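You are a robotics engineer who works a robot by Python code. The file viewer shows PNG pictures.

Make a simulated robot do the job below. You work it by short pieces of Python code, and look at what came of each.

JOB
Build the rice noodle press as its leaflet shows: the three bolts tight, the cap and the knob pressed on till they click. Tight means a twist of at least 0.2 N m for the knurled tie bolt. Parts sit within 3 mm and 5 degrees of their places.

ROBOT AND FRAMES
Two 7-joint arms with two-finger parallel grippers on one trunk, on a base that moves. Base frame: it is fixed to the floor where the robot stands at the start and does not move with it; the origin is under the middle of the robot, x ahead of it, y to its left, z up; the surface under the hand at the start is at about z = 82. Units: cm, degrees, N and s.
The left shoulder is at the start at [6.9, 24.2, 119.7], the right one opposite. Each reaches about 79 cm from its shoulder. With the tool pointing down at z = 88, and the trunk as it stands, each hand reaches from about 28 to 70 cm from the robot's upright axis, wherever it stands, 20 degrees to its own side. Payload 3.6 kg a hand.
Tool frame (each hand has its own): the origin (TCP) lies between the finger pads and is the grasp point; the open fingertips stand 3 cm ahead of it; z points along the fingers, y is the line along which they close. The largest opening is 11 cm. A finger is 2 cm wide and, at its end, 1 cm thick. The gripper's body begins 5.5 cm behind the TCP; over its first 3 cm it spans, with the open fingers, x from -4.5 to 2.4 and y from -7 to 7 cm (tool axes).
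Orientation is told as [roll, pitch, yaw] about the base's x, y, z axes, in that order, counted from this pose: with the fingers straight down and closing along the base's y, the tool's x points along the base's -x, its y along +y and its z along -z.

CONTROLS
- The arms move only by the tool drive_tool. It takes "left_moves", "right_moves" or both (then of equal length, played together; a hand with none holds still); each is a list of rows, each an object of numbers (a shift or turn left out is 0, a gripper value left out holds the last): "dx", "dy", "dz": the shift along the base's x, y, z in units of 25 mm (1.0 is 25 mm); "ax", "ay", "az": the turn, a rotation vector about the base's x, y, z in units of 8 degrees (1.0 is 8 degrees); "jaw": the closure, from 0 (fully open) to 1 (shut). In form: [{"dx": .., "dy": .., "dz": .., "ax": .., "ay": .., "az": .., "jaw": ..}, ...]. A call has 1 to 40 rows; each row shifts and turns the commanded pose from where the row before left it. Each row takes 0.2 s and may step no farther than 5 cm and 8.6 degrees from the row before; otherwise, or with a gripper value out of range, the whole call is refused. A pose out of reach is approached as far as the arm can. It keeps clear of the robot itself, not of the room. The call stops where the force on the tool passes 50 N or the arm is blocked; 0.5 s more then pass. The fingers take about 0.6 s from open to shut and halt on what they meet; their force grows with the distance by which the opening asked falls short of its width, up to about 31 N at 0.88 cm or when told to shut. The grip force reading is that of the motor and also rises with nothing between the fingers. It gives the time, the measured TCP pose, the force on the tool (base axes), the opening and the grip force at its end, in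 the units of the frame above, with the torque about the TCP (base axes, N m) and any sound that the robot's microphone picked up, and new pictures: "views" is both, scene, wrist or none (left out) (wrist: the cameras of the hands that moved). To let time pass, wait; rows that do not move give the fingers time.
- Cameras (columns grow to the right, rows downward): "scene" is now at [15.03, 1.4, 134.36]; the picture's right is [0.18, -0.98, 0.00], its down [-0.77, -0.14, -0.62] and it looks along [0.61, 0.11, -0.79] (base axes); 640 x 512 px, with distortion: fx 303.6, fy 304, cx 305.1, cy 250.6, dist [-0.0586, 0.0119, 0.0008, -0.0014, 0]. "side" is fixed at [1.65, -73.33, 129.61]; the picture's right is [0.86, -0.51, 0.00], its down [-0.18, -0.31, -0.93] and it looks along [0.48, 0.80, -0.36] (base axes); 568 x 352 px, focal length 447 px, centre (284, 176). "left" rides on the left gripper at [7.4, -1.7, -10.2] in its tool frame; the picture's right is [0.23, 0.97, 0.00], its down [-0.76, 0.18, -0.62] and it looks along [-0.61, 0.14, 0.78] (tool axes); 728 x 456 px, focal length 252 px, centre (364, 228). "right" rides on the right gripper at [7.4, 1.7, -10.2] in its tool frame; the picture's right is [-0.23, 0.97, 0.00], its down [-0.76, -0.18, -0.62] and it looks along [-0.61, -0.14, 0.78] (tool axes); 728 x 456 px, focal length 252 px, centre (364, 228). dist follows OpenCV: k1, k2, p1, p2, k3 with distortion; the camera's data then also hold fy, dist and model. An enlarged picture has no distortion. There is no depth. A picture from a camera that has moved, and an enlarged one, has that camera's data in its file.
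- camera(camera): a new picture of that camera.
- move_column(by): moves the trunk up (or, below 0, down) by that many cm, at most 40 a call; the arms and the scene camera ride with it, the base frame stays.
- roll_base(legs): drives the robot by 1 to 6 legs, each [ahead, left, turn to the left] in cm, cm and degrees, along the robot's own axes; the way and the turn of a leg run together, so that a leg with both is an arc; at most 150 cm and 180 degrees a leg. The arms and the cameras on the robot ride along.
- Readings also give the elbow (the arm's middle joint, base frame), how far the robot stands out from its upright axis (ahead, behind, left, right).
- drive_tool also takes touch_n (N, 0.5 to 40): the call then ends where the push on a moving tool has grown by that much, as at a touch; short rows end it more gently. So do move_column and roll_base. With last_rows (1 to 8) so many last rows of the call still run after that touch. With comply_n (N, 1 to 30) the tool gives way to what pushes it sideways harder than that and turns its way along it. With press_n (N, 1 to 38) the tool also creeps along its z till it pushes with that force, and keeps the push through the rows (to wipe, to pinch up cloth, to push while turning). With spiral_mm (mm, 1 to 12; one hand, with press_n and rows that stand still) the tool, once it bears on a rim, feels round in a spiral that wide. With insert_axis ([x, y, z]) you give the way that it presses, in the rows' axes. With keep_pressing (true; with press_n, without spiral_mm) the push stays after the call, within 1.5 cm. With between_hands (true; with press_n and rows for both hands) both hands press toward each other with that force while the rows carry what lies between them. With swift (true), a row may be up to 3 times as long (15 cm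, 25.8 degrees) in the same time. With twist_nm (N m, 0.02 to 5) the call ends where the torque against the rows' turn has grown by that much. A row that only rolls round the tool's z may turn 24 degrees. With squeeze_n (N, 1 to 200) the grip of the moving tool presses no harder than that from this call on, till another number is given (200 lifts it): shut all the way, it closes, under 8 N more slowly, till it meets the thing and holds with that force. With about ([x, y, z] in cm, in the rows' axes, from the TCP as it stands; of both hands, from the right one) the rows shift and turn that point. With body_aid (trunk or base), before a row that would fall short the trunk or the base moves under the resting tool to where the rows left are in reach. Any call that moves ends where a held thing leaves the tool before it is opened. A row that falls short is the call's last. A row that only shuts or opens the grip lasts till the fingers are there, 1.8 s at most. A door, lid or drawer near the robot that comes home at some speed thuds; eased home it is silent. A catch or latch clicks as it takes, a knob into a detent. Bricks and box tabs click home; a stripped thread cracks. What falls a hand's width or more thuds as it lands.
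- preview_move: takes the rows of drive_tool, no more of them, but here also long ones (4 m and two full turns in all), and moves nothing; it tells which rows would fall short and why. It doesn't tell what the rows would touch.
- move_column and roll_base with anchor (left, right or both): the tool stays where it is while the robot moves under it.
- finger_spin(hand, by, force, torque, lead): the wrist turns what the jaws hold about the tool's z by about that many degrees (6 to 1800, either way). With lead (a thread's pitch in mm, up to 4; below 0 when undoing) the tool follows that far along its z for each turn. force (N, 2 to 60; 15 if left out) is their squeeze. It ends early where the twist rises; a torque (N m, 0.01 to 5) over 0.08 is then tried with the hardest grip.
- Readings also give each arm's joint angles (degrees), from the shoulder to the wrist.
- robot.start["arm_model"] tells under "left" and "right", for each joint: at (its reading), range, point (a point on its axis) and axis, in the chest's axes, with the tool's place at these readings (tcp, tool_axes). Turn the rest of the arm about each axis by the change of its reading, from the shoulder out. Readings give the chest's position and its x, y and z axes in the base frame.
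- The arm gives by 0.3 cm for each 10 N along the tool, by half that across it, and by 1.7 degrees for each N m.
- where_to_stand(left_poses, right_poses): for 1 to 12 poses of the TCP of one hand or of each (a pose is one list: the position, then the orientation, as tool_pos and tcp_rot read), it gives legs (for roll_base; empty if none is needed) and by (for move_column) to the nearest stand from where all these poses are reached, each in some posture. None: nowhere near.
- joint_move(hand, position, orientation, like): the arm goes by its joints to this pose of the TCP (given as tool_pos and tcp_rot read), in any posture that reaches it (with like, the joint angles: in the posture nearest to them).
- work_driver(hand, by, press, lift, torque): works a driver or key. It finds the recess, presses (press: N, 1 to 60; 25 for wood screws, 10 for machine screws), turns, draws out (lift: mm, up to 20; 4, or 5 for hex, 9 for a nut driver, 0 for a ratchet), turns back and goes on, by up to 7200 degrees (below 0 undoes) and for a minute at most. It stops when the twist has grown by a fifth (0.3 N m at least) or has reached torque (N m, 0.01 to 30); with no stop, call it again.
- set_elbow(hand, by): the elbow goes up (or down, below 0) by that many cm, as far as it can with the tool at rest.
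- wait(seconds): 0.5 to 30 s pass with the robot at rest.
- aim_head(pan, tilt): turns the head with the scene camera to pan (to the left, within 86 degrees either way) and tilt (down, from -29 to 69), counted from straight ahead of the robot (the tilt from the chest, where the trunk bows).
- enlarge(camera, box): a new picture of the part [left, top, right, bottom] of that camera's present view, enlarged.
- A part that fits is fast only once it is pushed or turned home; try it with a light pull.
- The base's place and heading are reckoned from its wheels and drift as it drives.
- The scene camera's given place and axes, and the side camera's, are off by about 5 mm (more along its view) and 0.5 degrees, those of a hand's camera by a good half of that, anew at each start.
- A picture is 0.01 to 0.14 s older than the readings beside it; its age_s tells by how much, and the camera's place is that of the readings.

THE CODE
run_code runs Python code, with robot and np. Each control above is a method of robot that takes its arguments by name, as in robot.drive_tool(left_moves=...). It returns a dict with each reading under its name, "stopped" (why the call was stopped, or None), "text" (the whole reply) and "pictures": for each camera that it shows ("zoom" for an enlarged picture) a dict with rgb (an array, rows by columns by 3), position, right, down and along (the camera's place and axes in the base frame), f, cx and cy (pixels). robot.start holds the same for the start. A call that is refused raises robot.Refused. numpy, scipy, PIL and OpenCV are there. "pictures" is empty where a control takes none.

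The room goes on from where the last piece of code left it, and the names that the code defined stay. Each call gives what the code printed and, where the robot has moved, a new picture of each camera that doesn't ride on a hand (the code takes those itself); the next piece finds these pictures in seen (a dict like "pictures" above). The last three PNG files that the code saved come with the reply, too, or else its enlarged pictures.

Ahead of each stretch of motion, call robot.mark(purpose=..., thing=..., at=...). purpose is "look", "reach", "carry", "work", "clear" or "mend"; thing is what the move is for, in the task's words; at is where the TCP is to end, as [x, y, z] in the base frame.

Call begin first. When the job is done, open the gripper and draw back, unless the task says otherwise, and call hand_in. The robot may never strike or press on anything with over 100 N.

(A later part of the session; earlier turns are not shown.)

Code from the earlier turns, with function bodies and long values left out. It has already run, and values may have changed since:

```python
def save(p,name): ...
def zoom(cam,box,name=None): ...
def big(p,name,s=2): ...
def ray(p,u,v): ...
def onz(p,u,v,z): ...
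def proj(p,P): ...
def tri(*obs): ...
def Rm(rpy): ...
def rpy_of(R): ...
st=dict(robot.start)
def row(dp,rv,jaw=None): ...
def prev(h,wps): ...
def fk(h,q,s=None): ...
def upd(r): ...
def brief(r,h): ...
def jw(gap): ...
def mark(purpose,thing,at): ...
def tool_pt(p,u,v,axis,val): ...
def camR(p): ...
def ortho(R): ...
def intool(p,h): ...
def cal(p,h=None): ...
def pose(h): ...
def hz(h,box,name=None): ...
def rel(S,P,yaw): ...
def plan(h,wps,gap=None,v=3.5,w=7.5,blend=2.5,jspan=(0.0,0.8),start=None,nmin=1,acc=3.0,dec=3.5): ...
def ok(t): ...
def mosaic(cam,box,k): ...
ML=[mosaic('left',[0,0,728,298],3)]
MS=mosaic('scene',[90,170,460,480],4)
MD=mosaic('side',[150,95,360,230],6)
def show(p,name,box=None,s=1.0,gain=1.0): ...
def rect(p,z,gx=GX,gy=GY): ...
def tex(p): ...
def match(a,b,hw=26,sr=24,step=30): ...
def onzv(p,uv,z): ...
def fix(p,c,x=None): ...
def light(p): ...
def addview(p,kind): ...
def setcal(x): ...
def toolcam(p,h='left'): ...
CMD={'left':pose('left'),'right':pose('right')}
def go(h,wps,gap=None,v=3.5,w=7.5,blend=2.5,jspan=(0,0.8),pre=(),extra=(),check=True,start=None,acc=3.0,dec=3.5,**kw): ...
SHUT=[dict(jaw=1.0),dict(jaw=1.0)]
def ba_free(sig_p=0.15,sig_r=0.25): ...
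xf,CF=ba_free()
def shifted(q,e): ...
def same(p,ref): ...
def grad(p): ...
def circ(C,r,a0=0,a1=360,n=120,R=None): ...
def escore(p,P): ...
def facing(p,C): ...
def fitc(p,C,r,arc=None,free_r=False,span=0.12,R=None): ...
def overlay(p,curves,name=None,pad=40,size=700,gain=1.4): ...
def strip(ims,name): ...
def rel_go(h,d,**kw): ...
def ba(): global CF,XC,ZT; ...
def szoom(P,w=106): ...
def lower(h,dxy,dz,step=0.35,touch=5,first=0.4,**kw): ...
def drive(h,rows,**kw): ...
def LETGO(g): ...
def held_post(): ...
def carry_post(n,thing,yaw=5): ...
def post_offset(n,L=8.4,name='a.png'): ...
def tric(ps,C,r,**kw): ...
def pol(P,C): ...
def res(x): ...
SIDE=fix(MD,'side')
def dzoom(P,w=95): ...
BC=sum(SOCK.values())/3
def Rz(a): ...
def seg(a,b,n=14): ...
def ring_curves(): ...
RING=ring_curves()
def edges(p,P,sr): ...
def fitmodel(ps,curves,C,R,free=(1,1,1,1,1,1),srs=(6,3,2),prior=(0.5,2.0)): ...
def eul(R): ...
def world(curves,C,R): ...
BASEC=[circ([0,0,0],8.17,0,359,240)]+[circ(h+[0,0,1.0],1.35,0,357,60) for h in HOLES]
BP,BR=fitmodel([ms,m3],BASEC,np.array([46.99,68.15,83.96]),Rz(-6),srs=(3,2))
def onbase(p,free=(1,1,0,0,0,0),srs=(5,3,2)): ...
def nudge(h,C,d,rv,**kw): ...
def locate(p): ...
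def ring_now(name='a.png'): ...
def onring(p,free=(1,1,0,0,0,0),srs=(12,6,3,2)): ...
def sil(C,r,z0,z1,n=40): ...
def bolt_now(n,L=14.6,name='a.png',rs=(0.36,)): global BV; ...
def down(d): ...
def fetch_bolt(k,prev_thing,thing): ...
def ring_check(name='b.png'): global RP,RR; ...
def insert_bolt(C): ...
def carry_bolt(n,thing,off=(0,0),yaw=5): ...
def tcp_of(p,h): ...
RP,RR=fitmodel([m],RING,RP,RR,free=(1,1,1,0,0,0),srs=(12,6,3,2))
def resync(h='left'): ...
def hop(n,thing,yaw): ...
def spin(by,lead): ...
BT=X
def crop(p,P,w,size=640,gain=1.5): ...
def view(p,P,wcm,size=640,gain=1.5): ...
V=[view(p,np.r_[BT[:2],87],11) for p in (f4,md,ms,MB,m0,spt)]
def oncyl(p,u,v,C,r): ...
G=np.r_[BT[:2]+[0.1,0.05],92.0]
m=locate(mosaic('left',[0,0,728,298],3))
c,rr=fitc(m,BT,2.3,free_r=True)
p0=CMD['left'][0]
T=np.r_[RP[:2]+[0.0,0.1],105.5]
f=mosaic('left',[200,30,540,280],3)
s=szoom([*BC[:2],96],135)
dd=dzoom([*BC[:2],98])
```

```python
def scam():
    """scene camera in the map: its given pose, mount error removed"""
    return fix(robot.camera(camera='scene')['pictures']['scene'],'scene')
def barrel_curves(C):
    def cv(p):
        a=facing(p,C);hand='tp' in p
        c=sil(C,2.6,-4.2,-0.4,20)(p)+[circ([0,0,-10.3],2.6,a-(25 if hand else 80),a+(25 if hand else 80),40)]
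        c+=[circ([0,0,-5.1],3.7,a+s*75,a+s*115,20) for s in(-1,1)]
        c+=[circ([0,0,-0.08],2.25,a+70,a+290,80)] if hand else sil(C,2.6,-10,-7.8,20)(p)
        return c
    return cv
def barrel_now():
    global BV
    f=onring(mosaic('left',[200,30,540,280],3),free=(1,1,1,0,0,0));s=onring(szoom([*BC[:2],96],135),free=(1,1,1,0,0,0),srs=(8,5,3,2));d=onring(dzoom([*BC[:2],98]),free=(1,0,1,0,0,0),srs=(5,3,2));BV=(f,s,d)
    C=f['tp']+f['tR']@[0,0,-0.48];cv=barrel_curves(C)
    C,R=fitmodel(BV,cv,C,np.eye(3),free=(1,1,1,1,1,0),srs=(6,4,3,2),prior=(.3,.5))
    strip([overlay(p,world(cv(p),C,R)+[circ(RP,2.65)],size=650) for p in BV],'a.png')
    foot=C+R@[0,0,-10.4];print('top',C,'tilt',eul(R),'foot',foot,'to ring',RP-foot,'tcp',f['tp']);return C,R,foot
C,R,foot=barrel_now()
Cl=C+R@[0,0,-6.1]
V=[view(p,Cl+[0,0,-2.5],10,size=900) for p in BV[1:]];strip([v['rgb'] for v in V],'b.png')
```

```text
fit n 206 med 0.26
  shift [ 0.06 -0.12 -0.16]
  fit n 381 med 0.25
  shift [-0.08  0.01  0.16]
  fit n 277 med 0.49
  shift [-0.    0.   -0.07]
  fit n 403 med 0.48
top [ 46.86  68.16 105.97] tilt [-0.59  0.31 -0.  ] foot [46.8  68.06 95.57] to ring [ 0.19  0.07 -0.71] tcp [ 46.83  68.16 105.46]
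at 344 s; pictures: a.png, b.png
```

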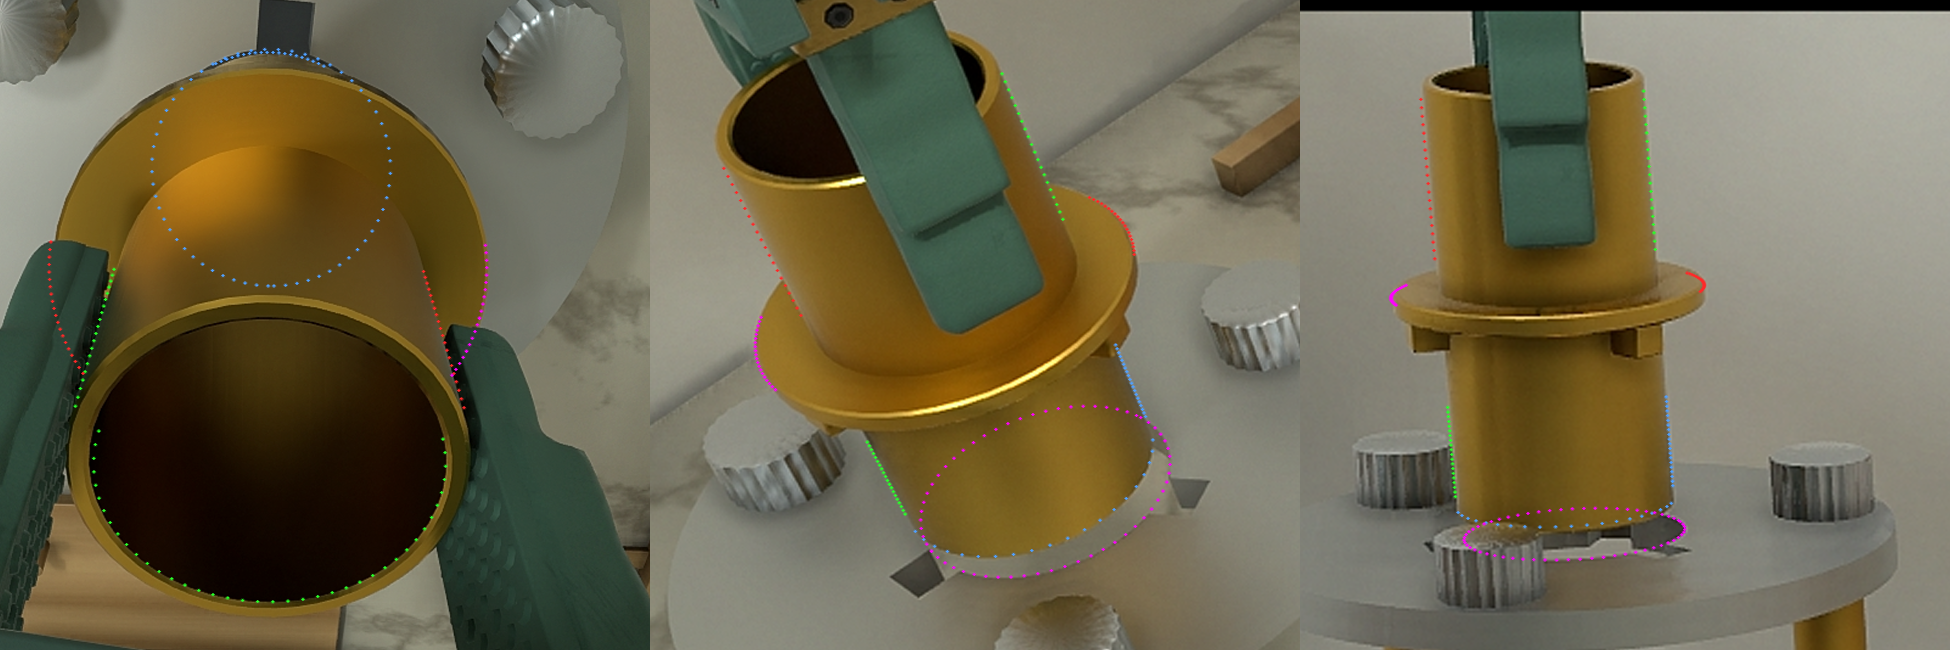

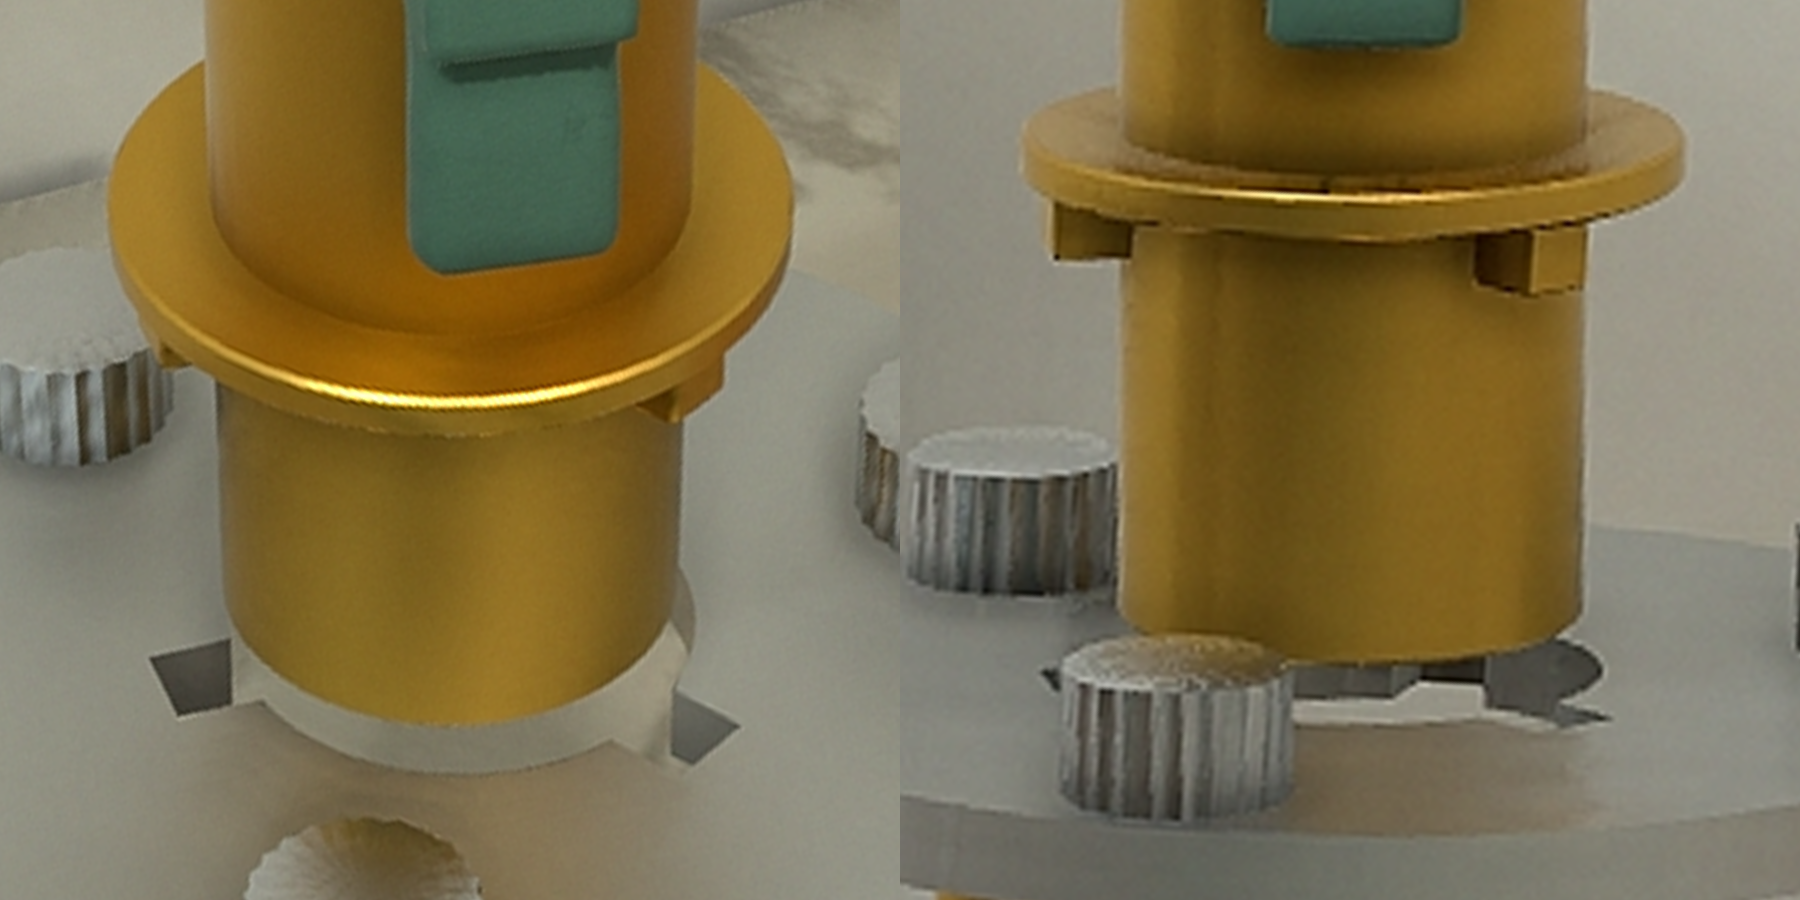

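```python
drive('left',[row([0.13,0.02,-0.35],[0,0,0])])
C,R,foot=barrel_now()
```

```text
time_s: 344.3 | left_tool_pos: [46.8, 68.11, 105.09] | left_tcp_rot: [0.0, -0.1, -14.2] | left_force: [-0.2, 0.5, -3.9] | left_wrist_torque: [0.02, 0.04, -0.02] | left_finger_gap: 5.11 | left_grasp_force: 30.7 | left_joint angles: [38.4, 132.0, -52.8, 124.1, 134.4, -71.2, 18.2] | left_elbow: [21.24, 71.04, 137.19] | left joints allow a turn about the tool's z of: [250.0, -180.0]
  tcp [ 46.95  68.26 105.2 ] [ -0.01  -0.01 -14.16] err [-0.17  0.01  0.05] [-0.01 -0.01  0.44]
  fit n 204 med 0.26
  shift [ 0.05 -0.19 -0.02]
  fit n 388 med 0.25
  shift [-0.07  0.01  0.16]
  fit n 281 med 0.36
  shift [-0.1   0.   -0.09]
  fit n 379 med 0.53
top [ 47.    68.07 105.7 ] tilt [-0.46  0.19 -0.  ] foot [46.97 67.98 95.3 ] to ring [ 0.02  0.14 -0.44] tcp [ 47.    68.07 105.18]
at 344 s; pictures: scene, side, a.png
```

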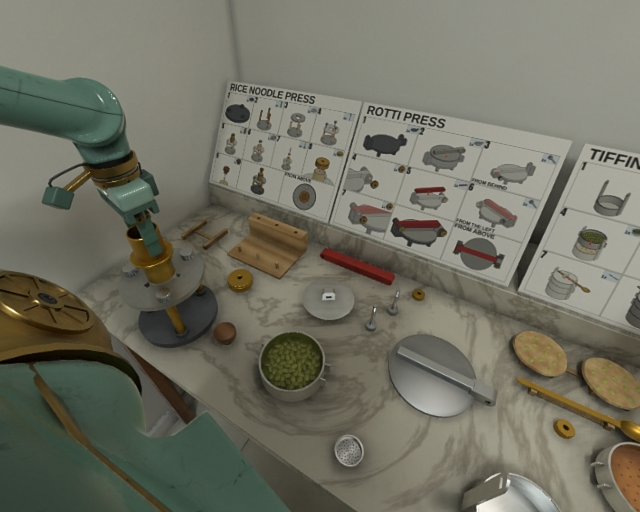

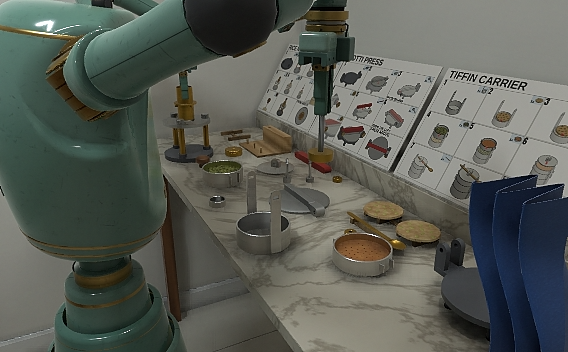

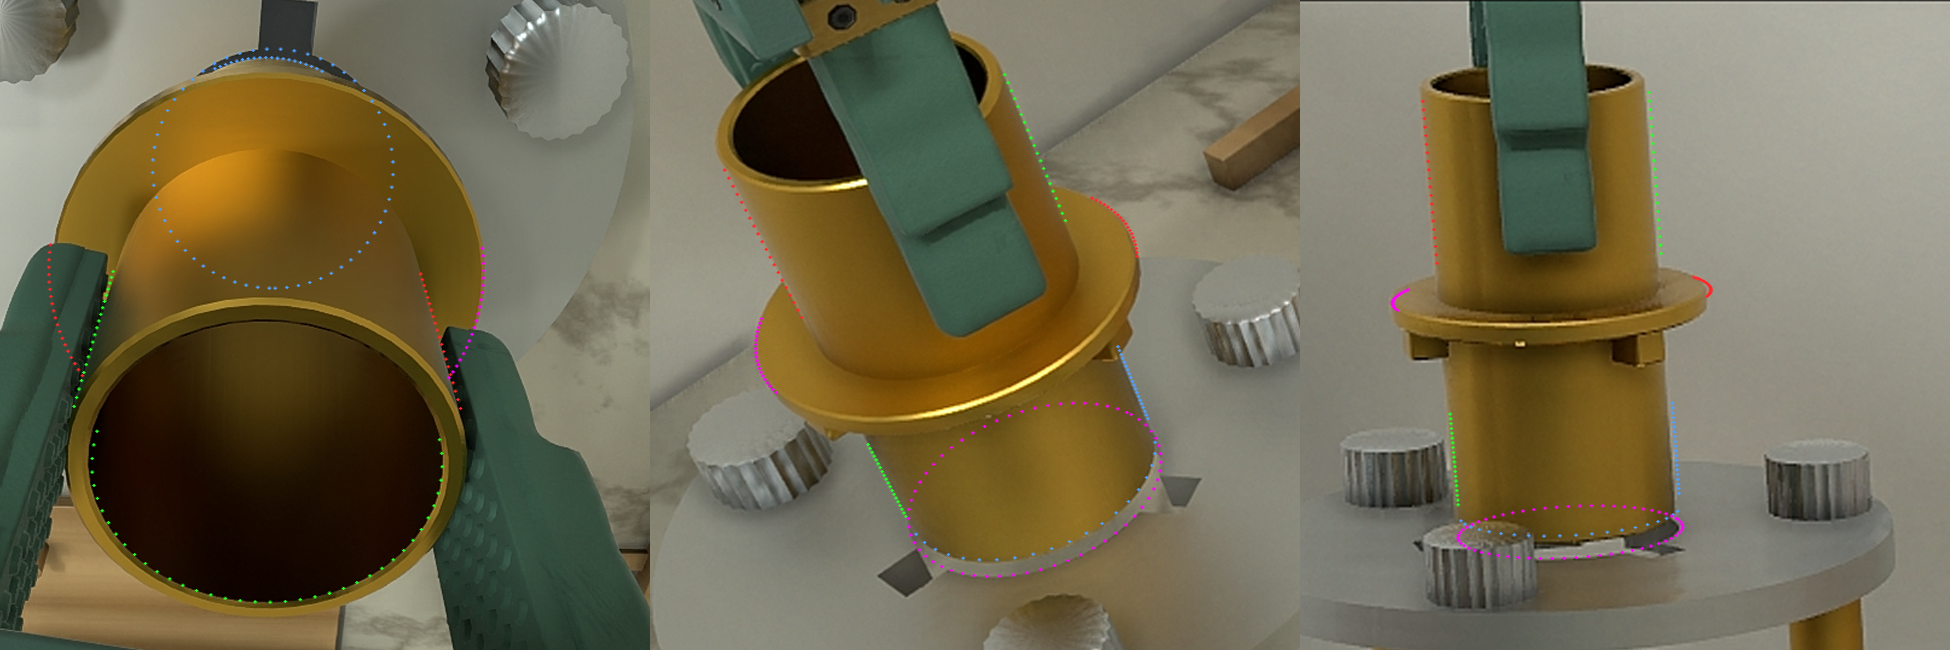

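```python
r=drive('left',[row([0.01,0.09,-0.15],[0,0,0])]+[down(0.2)]*3+[down(0.8)]*4+[down(0.25)]*8,touch_n=6)
s=szoom([*BC[:2],96],135);big(s,'b.png',1);dd=dzoom([*BC[:2],95]);big(dd,'c.png')
```

```text
time_s: 348.5 | left_tool_pos: [46.92, 68.24, 99.69] | left_tcp_rot: [0.0, 0.0, -14.2] | left_force: [-2.0, -1.0, -3.4] | left_wrist_torque: [0.01, 0.03, 0.0] | left_finger_gap: 5.11 | left_grasp_force: 30.9 | left_joint angles: [36.3, 126.1, -58.3, 124.2, 123.6, -63.6, 20.1] | left_elbow: [23.06, 72.49, 134.91] | left joints allow a turn about the tool's z of: [210.0, -200.0] | stopped in row 16 (left hand): the force on the tool changed by as much as was asked; the commanded pose now lies on the row's line, as far along as the tool got
  tcp [46.92 68.27 99.86] [ -0.04   0.03 -14.27] err [-0.21 -0.06  0.  ] [-0.03  0.04  0.33]
at 348 s; pictures: scene, side, b.png, c.png
```

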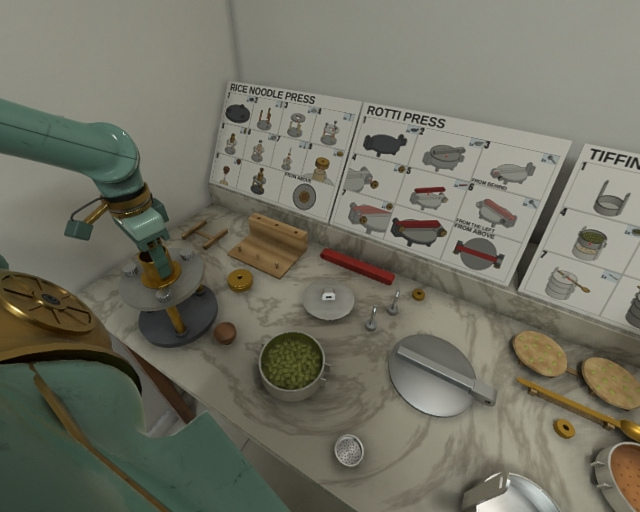

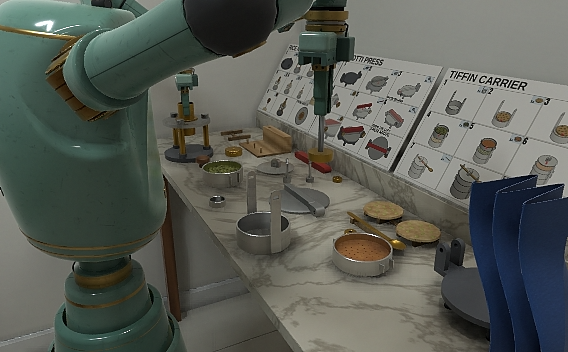

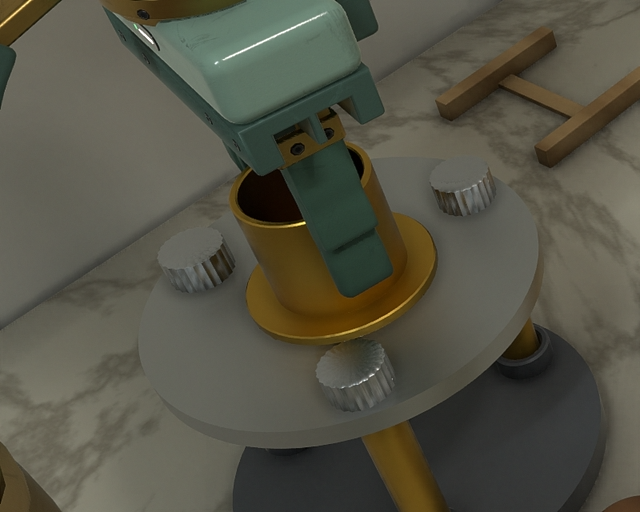

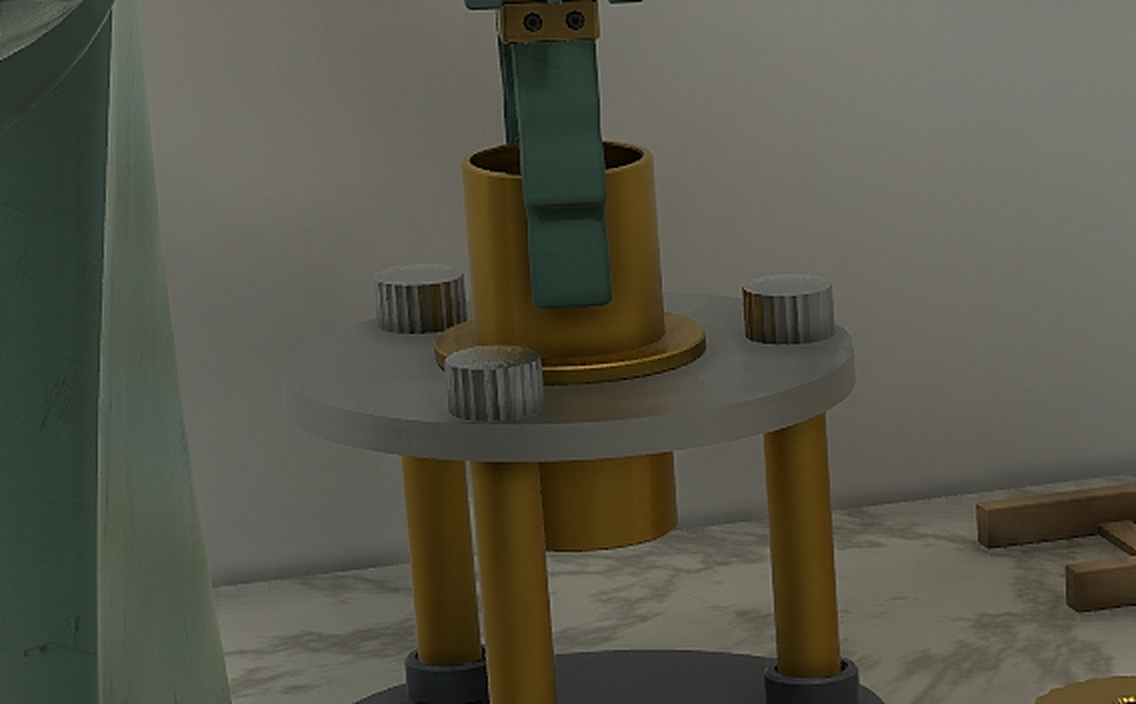

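```python
ms=same(MS,CF[0]);m6=same(ML[6],CF[7]);md=same(MD,SIDE)
C,e=tri((ms,1049,1107),(m6,92*1.5,449*1.5),(md,404,624));print(C,e)
sd=szoom(C,80)
for r0 in (1.9,2.15):
    print(tric([ms,m6,md],C,r0,free_r=True,span=.15))
V=[view(p,C-[0,0,.8],6.5,gain=1.2) for p in (sd,m6,md)];strip([v['rgb'] for v in V],'a.png')
for yaw in (-60,-75,-90):
    print(yaw,prev('left',[([47,68,107],[0,0,-14]),([46,45,103],[0,0,yaw*.7]),([C[0],C[1],93],[0,0,yaw]),([C[0],C[1],86],[0,0,yaw]),([C[0],C[1],93],[0,0,yaw]),([46,45,105],[0,0,yaw*.7]),([47,68,106],[0,0,-30])]))
DIE=C
```

```text
[40.05 25.95 83.74] [0.06, 0.08, 0.06]
(array([40.03, 25.93, 83.78]), [0.03, 0.03, 0.02], [1.914, 1.892, 1.881])
(array([40.15, 25.93, 83.69]), [0.06, 0.04, 0.03], [2.169, 2.049, 2.041])
-60 left hand would fall short: row 2, 3, 4, 5, 6 (row 2: joint 4 at its end (1 is at the shoulder); short by 5.9 cm and 7.0 degrees; another posture of the arm reaches the last pose; with body_aid the robot looks for a place from which the rows are in reach)
-75 left hand would fall short: row 2, 3, 4, 5, 6 (row 2: joint 4 at its end (1 is at the shoulder); short by 5.9 cm and 10.0 degrees; another posture of the arm reaches the last pose; with body_aid the robot looks for a place from which the rows are in reach)
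-90 left hand would fall short: row 2, 3, 4, 5, 6, 7 (row 2: joint 4 at its end (1 is at the shoulder); short by 5.8 cm and 12.0 degrees; another posture of the arm reaches the last pose; with body_aid the robot looks for a place from which the rows are in reach)
at 348 s; pictures: scene, side, a.png
```

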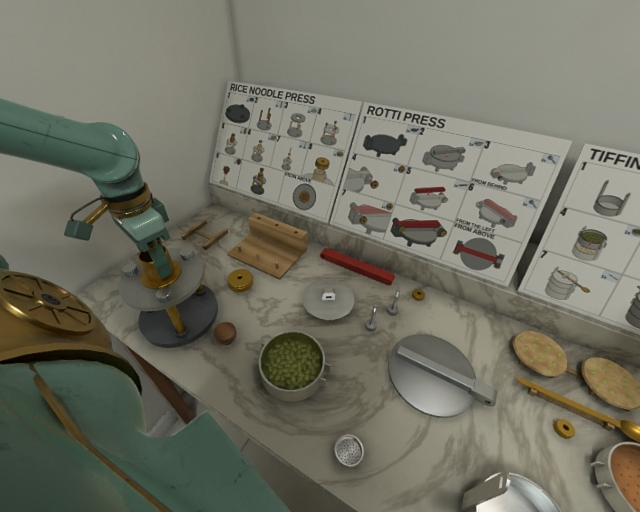

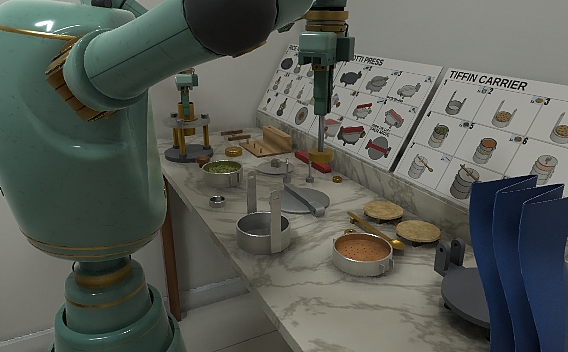

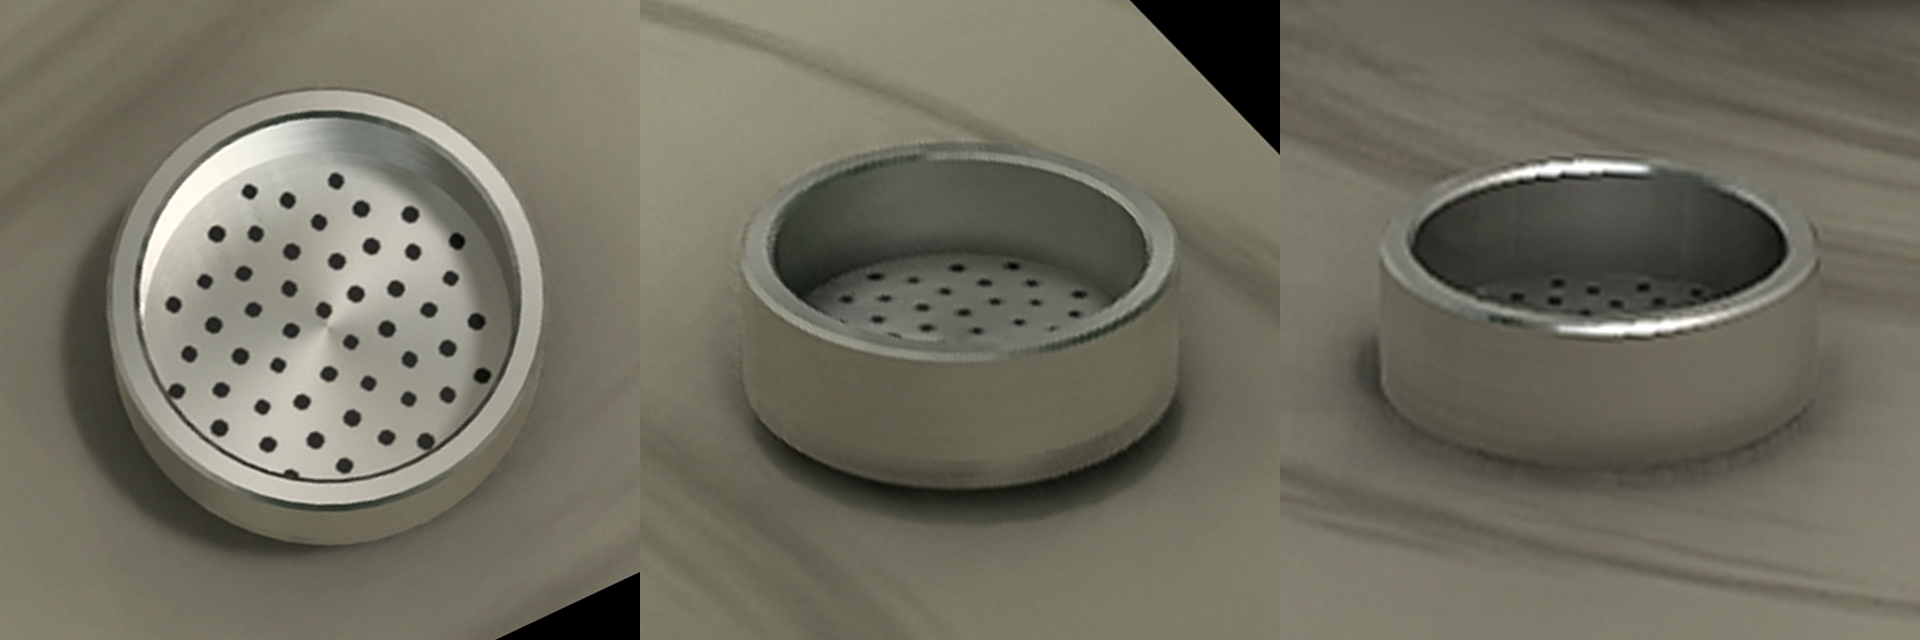

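```python
DIE=np.array([40.03,25.93,83.84]);C=DIE
for yaw in (-60,-75,-90):
    wp=[([47.1,68.3,107.5],None),([52.5,53,103],[0,0,-14+(yaw+14)*.4]),([50,37,97],[0,0,-14+(yaw+14)*.8]),([C[0]+.1,C[1]+.1,90.5],[0,0,yaw]),([C[0]+.1,C[1]+.1,86.1],[0,0,yaw])]
    rows=plan('left',wp,blend=4,start=CMD['left'],dec=5)
    print(yaw,len(rows),robot.preview_move(left_moves=rows)['text'])
```

```text
-60 23 every row is in reach
-75 23 every row is in reach
-90 23 every row is in reach
at 348 s; pictures: scene, side
```

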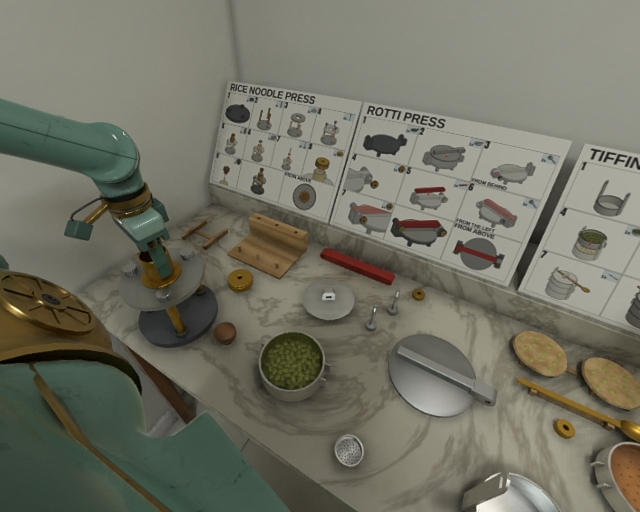

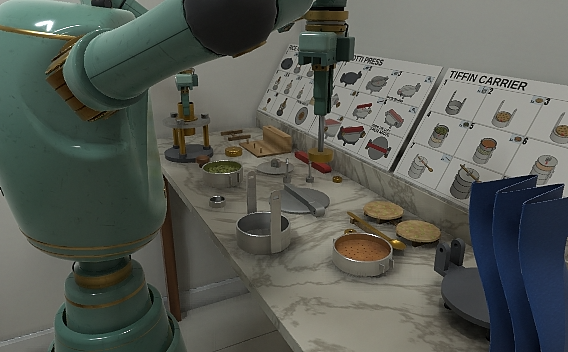

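```python
p0=CMD['left'][0];yaw=-65
mark('clear','barrel',p0);drive('left',LETGO(6.4))
G=np.array([C[0]+.1,C[1]+.1,86.15]);mark('reach','die',G)
r=go('left',[([p0[0],p0[1],108],None),([52.5,53,104],[0,0,-34]),([50,37,97.5],[0,0,-56]),([G[0],G[1],91],[0,0,yaw]),(G,[0,0,yaw])],blend=4,dec=5)
m=locate(mosaic('left',[0,0,728,298],3));show(m,'a.png',s=2/3)
c,rr=fitc(m,DIE,1.93,free_r=True,span=.2);print(c,rr,m['tp'],m['tR'].T@(c-m['tp']))
big(dzoom(DIE),'c.png')
```

```text
time_s: 349.0 | left_tool_pos: [46.88, 68.32, 99.73] | left_tcp_rot: [-0.1, 0.1, -14.1] | left_force: [0.5, 0.3, 0.9] | left_mean force: [-0.68, -0.38, -0.88] | left_wrist_torque: [-0.01, 0.02, -0.01] | left_finger_gap: 6.4 | left_grasp_force: 0.1 | left_joint angles: [36.1, 125.9, -58.2, 124.1, 123.7, -63.7, 20.2] | left_elbow: [23.27, 72.68, 134.88] | left joints allow a turn about the tool's z of: [210.0, -200.0]
  tcp [47.25 68.24 99.81] [ -0.05   0.14 -14.31] err [ 0.12 -0.1  -0.05] [-0.02  0.15  0.29]
time_s: 354.9 | left_tool_pos: [39.84, 25.89, 85.82] | left_tcp_rot: [-0.1, 0.2, -64.8] | left_force: [0.7, 0.3, 0.0] | left_wrist_torque: [-0.01, 0.05, -0.03] | left_finger_gap: 6.4 | left_grasp_force: 0.1 | left_joint angles: [51.2, 31.8, -78.8, 132.1, 97.7, -130.2, 88.1] | left_elbow: [45.21, 53.81, 99.96] | left joints allow a turn about the tool's z of: [270.0, -80.0]
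  tcp [39.98 25.93 86.  ] [ -0.21   0.18 -64.89] err [-0.15 -0.1  -0.15] [0.08 0.27 0.11]
  locate 68 [0.1  0.09 0.04 0.01 0.   0.01]
[40.04 25.9  83.84] 1.92907226464391 [40.08 26.02 86.04] [-0.1  -0.07  2.2 ]
at 355 s; pictures: scene, side, a.png, c.png
```

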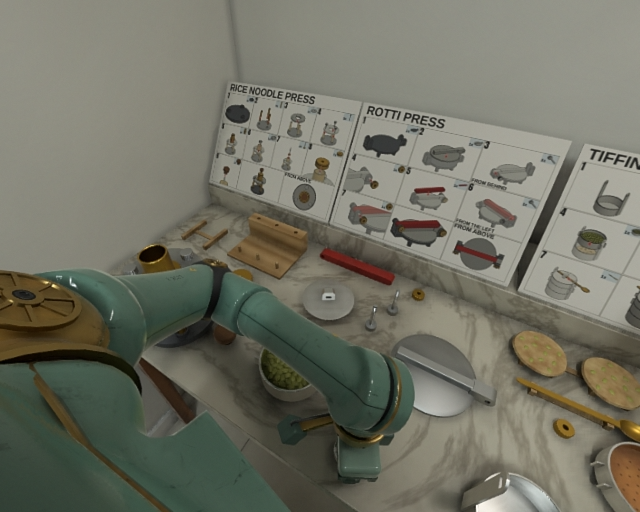

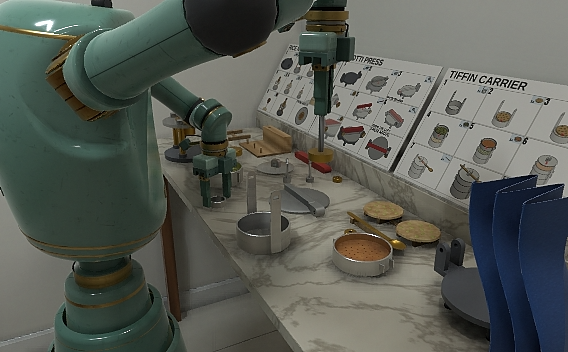

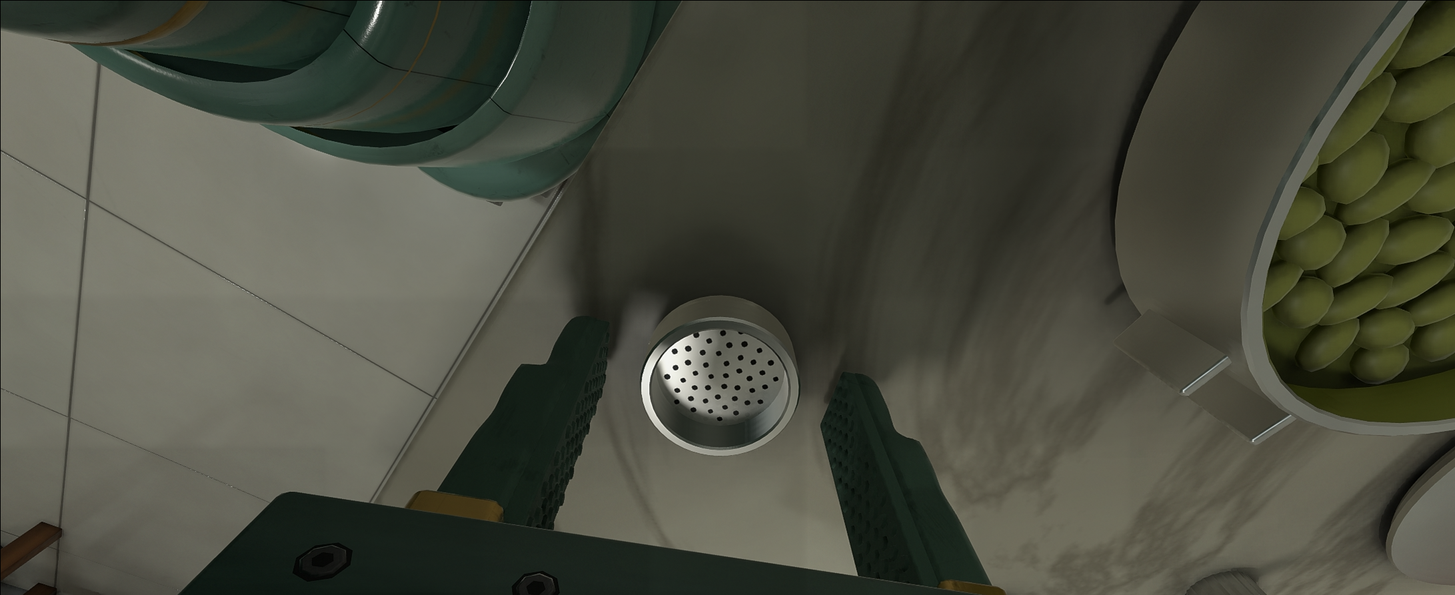

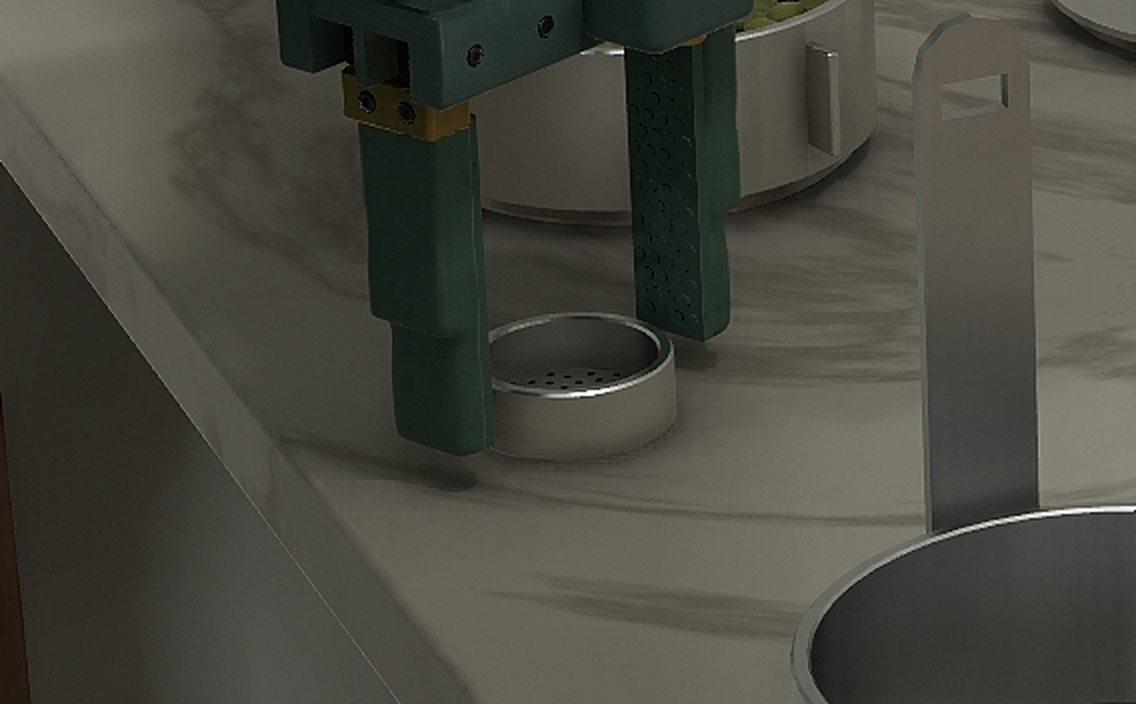

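```python
s=szoom([*BC[:2],92],140);dd=dzoom([*BC[:2],92])
BTOP=RP+[0,0,5.4]
cv=world(RING,RP,RR)[3:4]+world(BASEC,BP,BR)+[circ(BTOP,2.6)]
strip([overlay(s,cv,size=900),overlay(dd,cv,size=900)],'a.png')
print(fk('left',st['left_joint angles'])[2]);print(st['text'][-500:])
```

```text
[[ 21.18  38.49 119.84]
 [ 22.87  45.09 119.85]
 [ 29.38  48.51 114.07]
 [ 45.4   53.79  99.89]
 [ 45.03  44.14 100.24]
 [ 39.87  25.81 104.82]
 [ 39.85  25.81  99.33]]
ight_finger_gap: 0.95
right_grasp_force: 31.3
right_joint angles: [130.1, 56.6, -101.4, 111.5, -109.6, 121.9, -127.1]
right_elbow: [21.26, -29.42, 129.69]
left joints allow a turn about the tool's z of: [270.0, -80.0]
trunk travel left (down, up): [-31.4, 44.9]
robot x, y, heading: [10.09, 23.46, -14.6]
stands out: [47.8, 31.2, 44.6, 55.6]
chest position: [15.02, 22.17, 120.08]
chest axes: [[0.96, -0.2453, -0.1353], [0.2476, 0.9689, 0.0001], [0.131, -0.0336, 0.9908]]
head pan, tilt: [42.0, 41.9]
at 355 s; pictures: a.png
```

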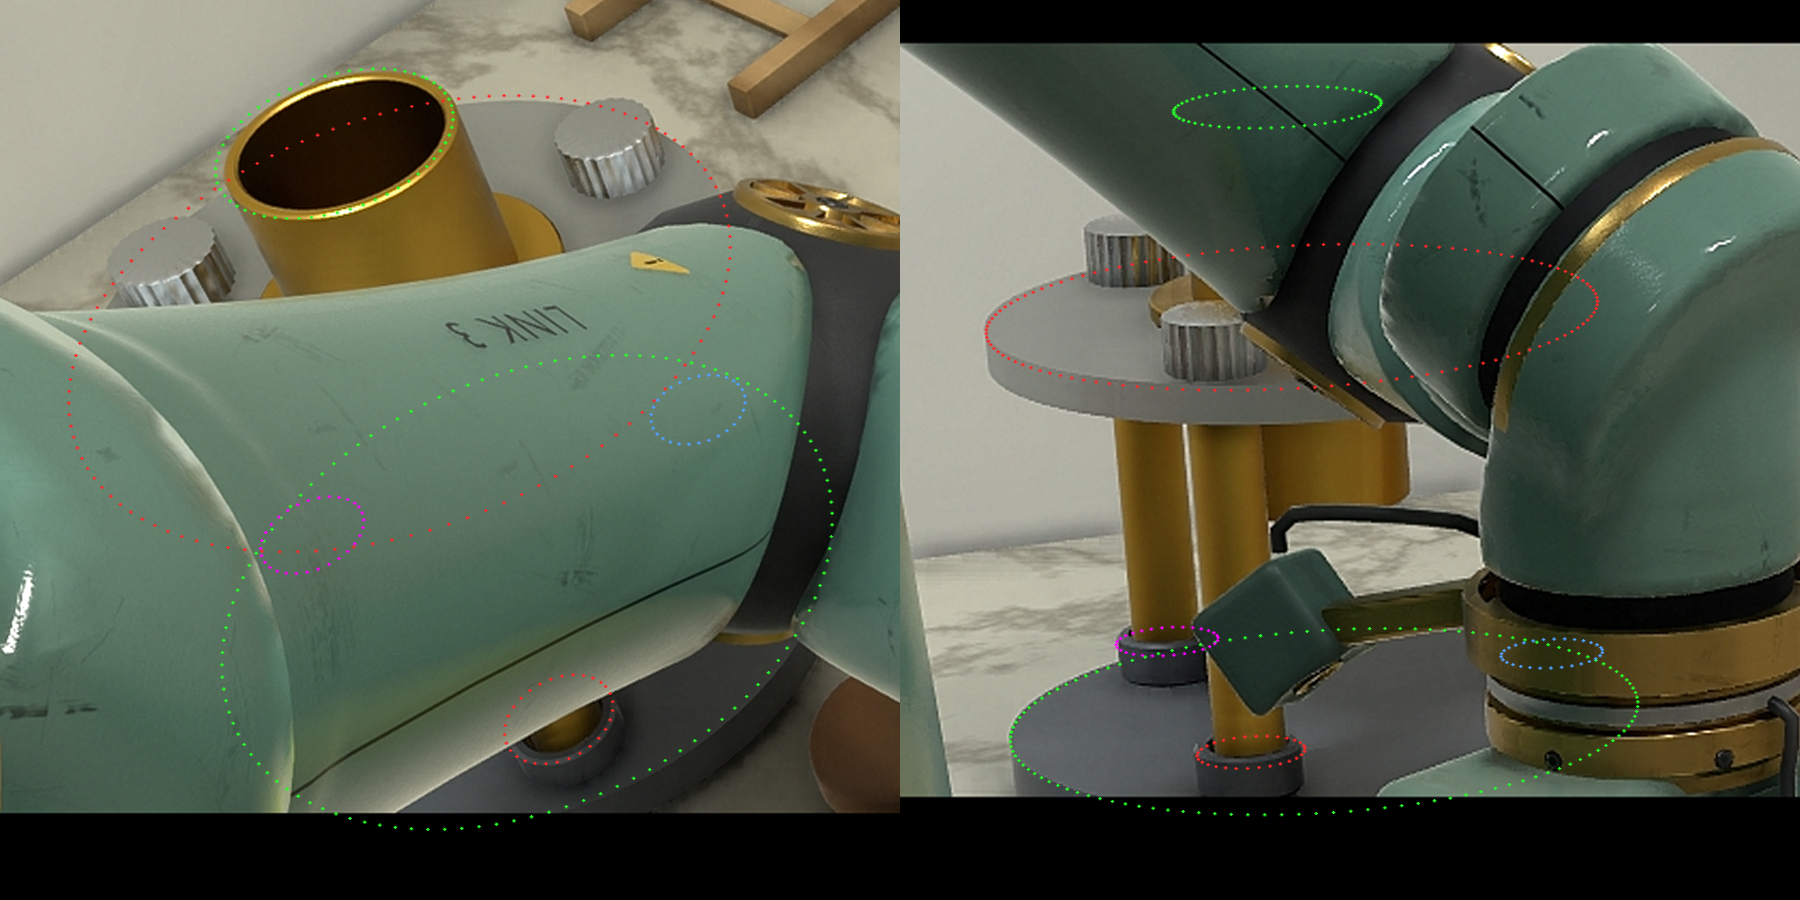

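```python
drive('left',SHUT)
f0=hz('left',[284,120,444,250])
mark('carry','die',[*RP[:2],103.5])
p0=CMD['left'][0]
r=go('left',[([p0[0],p0[1],91],None),([46,30,106],[0,0,-60])],v=3,acc=4,dec=2.5,blend=3.5)
f=hz('left',[284,120,444,250]);strip([f0['rgb'],f['rgb']],'a.png')
```

```text
time_s: 356.0 | left_tool_pos: [39.88, 25.73, 85.88] | left_tcp_rot: [-0.2, 0.3, -64.8] | left_force: [-0.2, -1.0, 0.4] | left_mean force: [0.06, -0.08, -0.09] | left_wrist_torque: [0.01, 0.0, -0.05] | left_finger_gap: 4.26 | left_grasp_force: 31.0 | left_joint angles: [51.3, 31.8, -78.8, 131.9, 97.7, -130.1, 87.8] | left_elbow: [45.54, 53.85, 99.89] | left joints allow a turn about the tool's z of: [270.0, -80.0]
  tcp [40.21 25.86 86.02] [ -0.16   0.25 -64.87] err [ 0.08 -0.17 -0.13] [0.16 0.25 0.13]
time_s: 358.7 | left_tool_pos: [45.72, 29.83, 105.76] | left_tcp_rot: [-0.2, -0.2, -60.0] | left_force: [0.8, -0.4, -0.4] | left_wrist_torque: [0.01, 0.0, -0.01] | left_finger_gap: 4.26 | left_grasp_force: 31.1 | left_joint angles: [90.0, 42.4, -69.8, 136.4, 144.6, -131.2, 96.0] | left_elbow: [51.59, 57.57, 117.09] | left joints allow a turn about the tool's z of: [290.0, -140.0]
  tcp [ 45.84  30.03 105.94] [ -0.25  -0.17 -60.06] err [-0.16  0.03 -0.06] [-0.27  0.14 -0.06]
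at 359 s; pictures: scene, side, a.png
```

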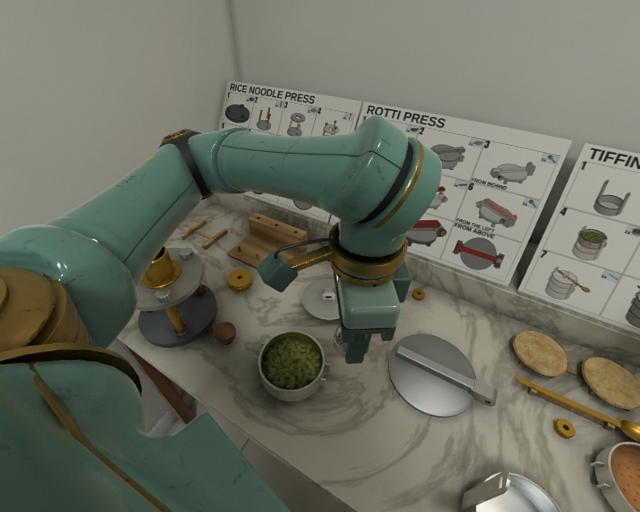

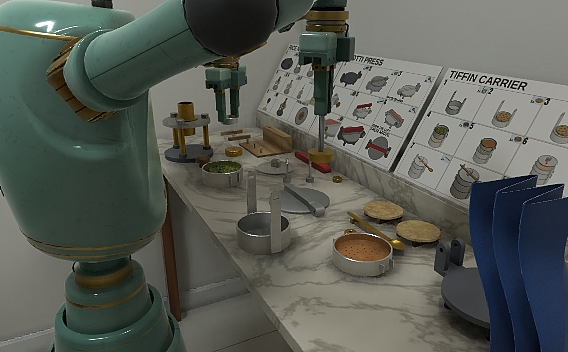

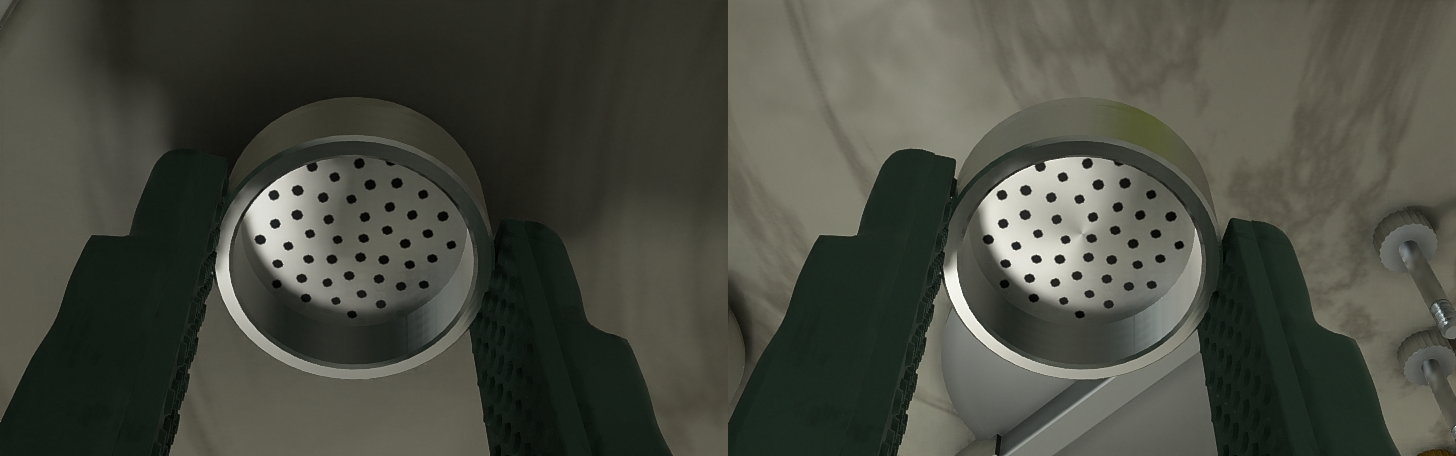

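```python
t=toolcam(f);cd,rr=fitc(t,[0,0,2.2],1.93,free_r=True,span=.25);print(cd,rr)
yaw=-25;T=np.r_[RP[:2]+[0.1,0.12],104.6]-np.r_[(Rm([0,0,yaw])@cd)[:2],0]
r=go('left',[([52,48,107.5],[0,0,-42]),([T[0]+.3,T[1]-1,107],[0,0,yaw]),(T,[0,0,yaw])],v=3.3,acc=2.5,dec=6,blend=8)
def dz_(P,w=95): return shifted(dzoom(P,w),np.array([0,0,-0.07,0,0,0]))
BARC=[circ([0,0,0],2.3,0,358,120),circ([0,0,-5.05],3.7,0,358,120)]
def press_views(zc=98):
    f=onring(mosaic('left',[160,0,580,290],3),free=(1,1,1,0,0,0));s=onring(szoom([*BC[:2],zc-1.5],135),free=(1,1,1,0,0,0),srs=(8,5,3,2));return f,s,dz_([*BC[:2],zc])
BV=press_views()
f=BV[0];D=f['tp']+f['tR']@(cd+[0,0,1.45]);print('die bottom',D,'tcp',f['tp'])
bt,rr=fitc(f,BTOP,2.3,arc=(-60,60),span=.1);print('barrel',bt,fitc(f,BTOP-[0,0,.08],2.6,arc=(-70,70),span=.1),fitc(BV[1],BTOP-[0,0,.08],2.6,arc=(-100,100),span=.1))
strip([overlay(p,[circ(BTOP,2.3),circ(D,2.2)],size=650,pad=70) for p in BV],'a.png')
```

```text
[-0.1  -0.02  2.2 ] 1.9378270973355363
time_s: 362.6 | left_tool_pos: [46.74, 68.34, 104.49] | left_tcp_rot: [-0.1, 0.0, -24.6] | left_force: [-0.4, -0.3, -0.1] | left_wrist_torque: [-0.01, 0.02, 0.0] | left_finger_gap: 4.26 | left_grasp_force: 30.8 | left_joint angles: [84.5, 117.8, -74.6, 123.7, 132.2, -108.8, 31.3] | left_elbow: [18.76, 76.19, 123.17] | left joints allow a turn about the tool's z of: [240.0, -190.0]
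  tcp [ 47.01  68.34 104.74] [ -0.13  -0.01 -24.77] err [0.   0.04 0.14] [-0.12  0.05  0.23]
  fit n 260 med 0.24
  shift [-0.04 -0.07 -0.16]
  fit n 303 med 0.25
  shift [-0.12  0.01  0.24]
die bottom [ 47.05  68.2  100.93] tcp [ 46.97  68.26 104.58]
barrel [ 47.04  68.19 100.26] (array([ 47.11,  68.18, 100.18]), 2.6) (array([ 47.1 ,  68.26, 100.18]), 2.6)
at 363 s; pictures: scene, side, a.png
```

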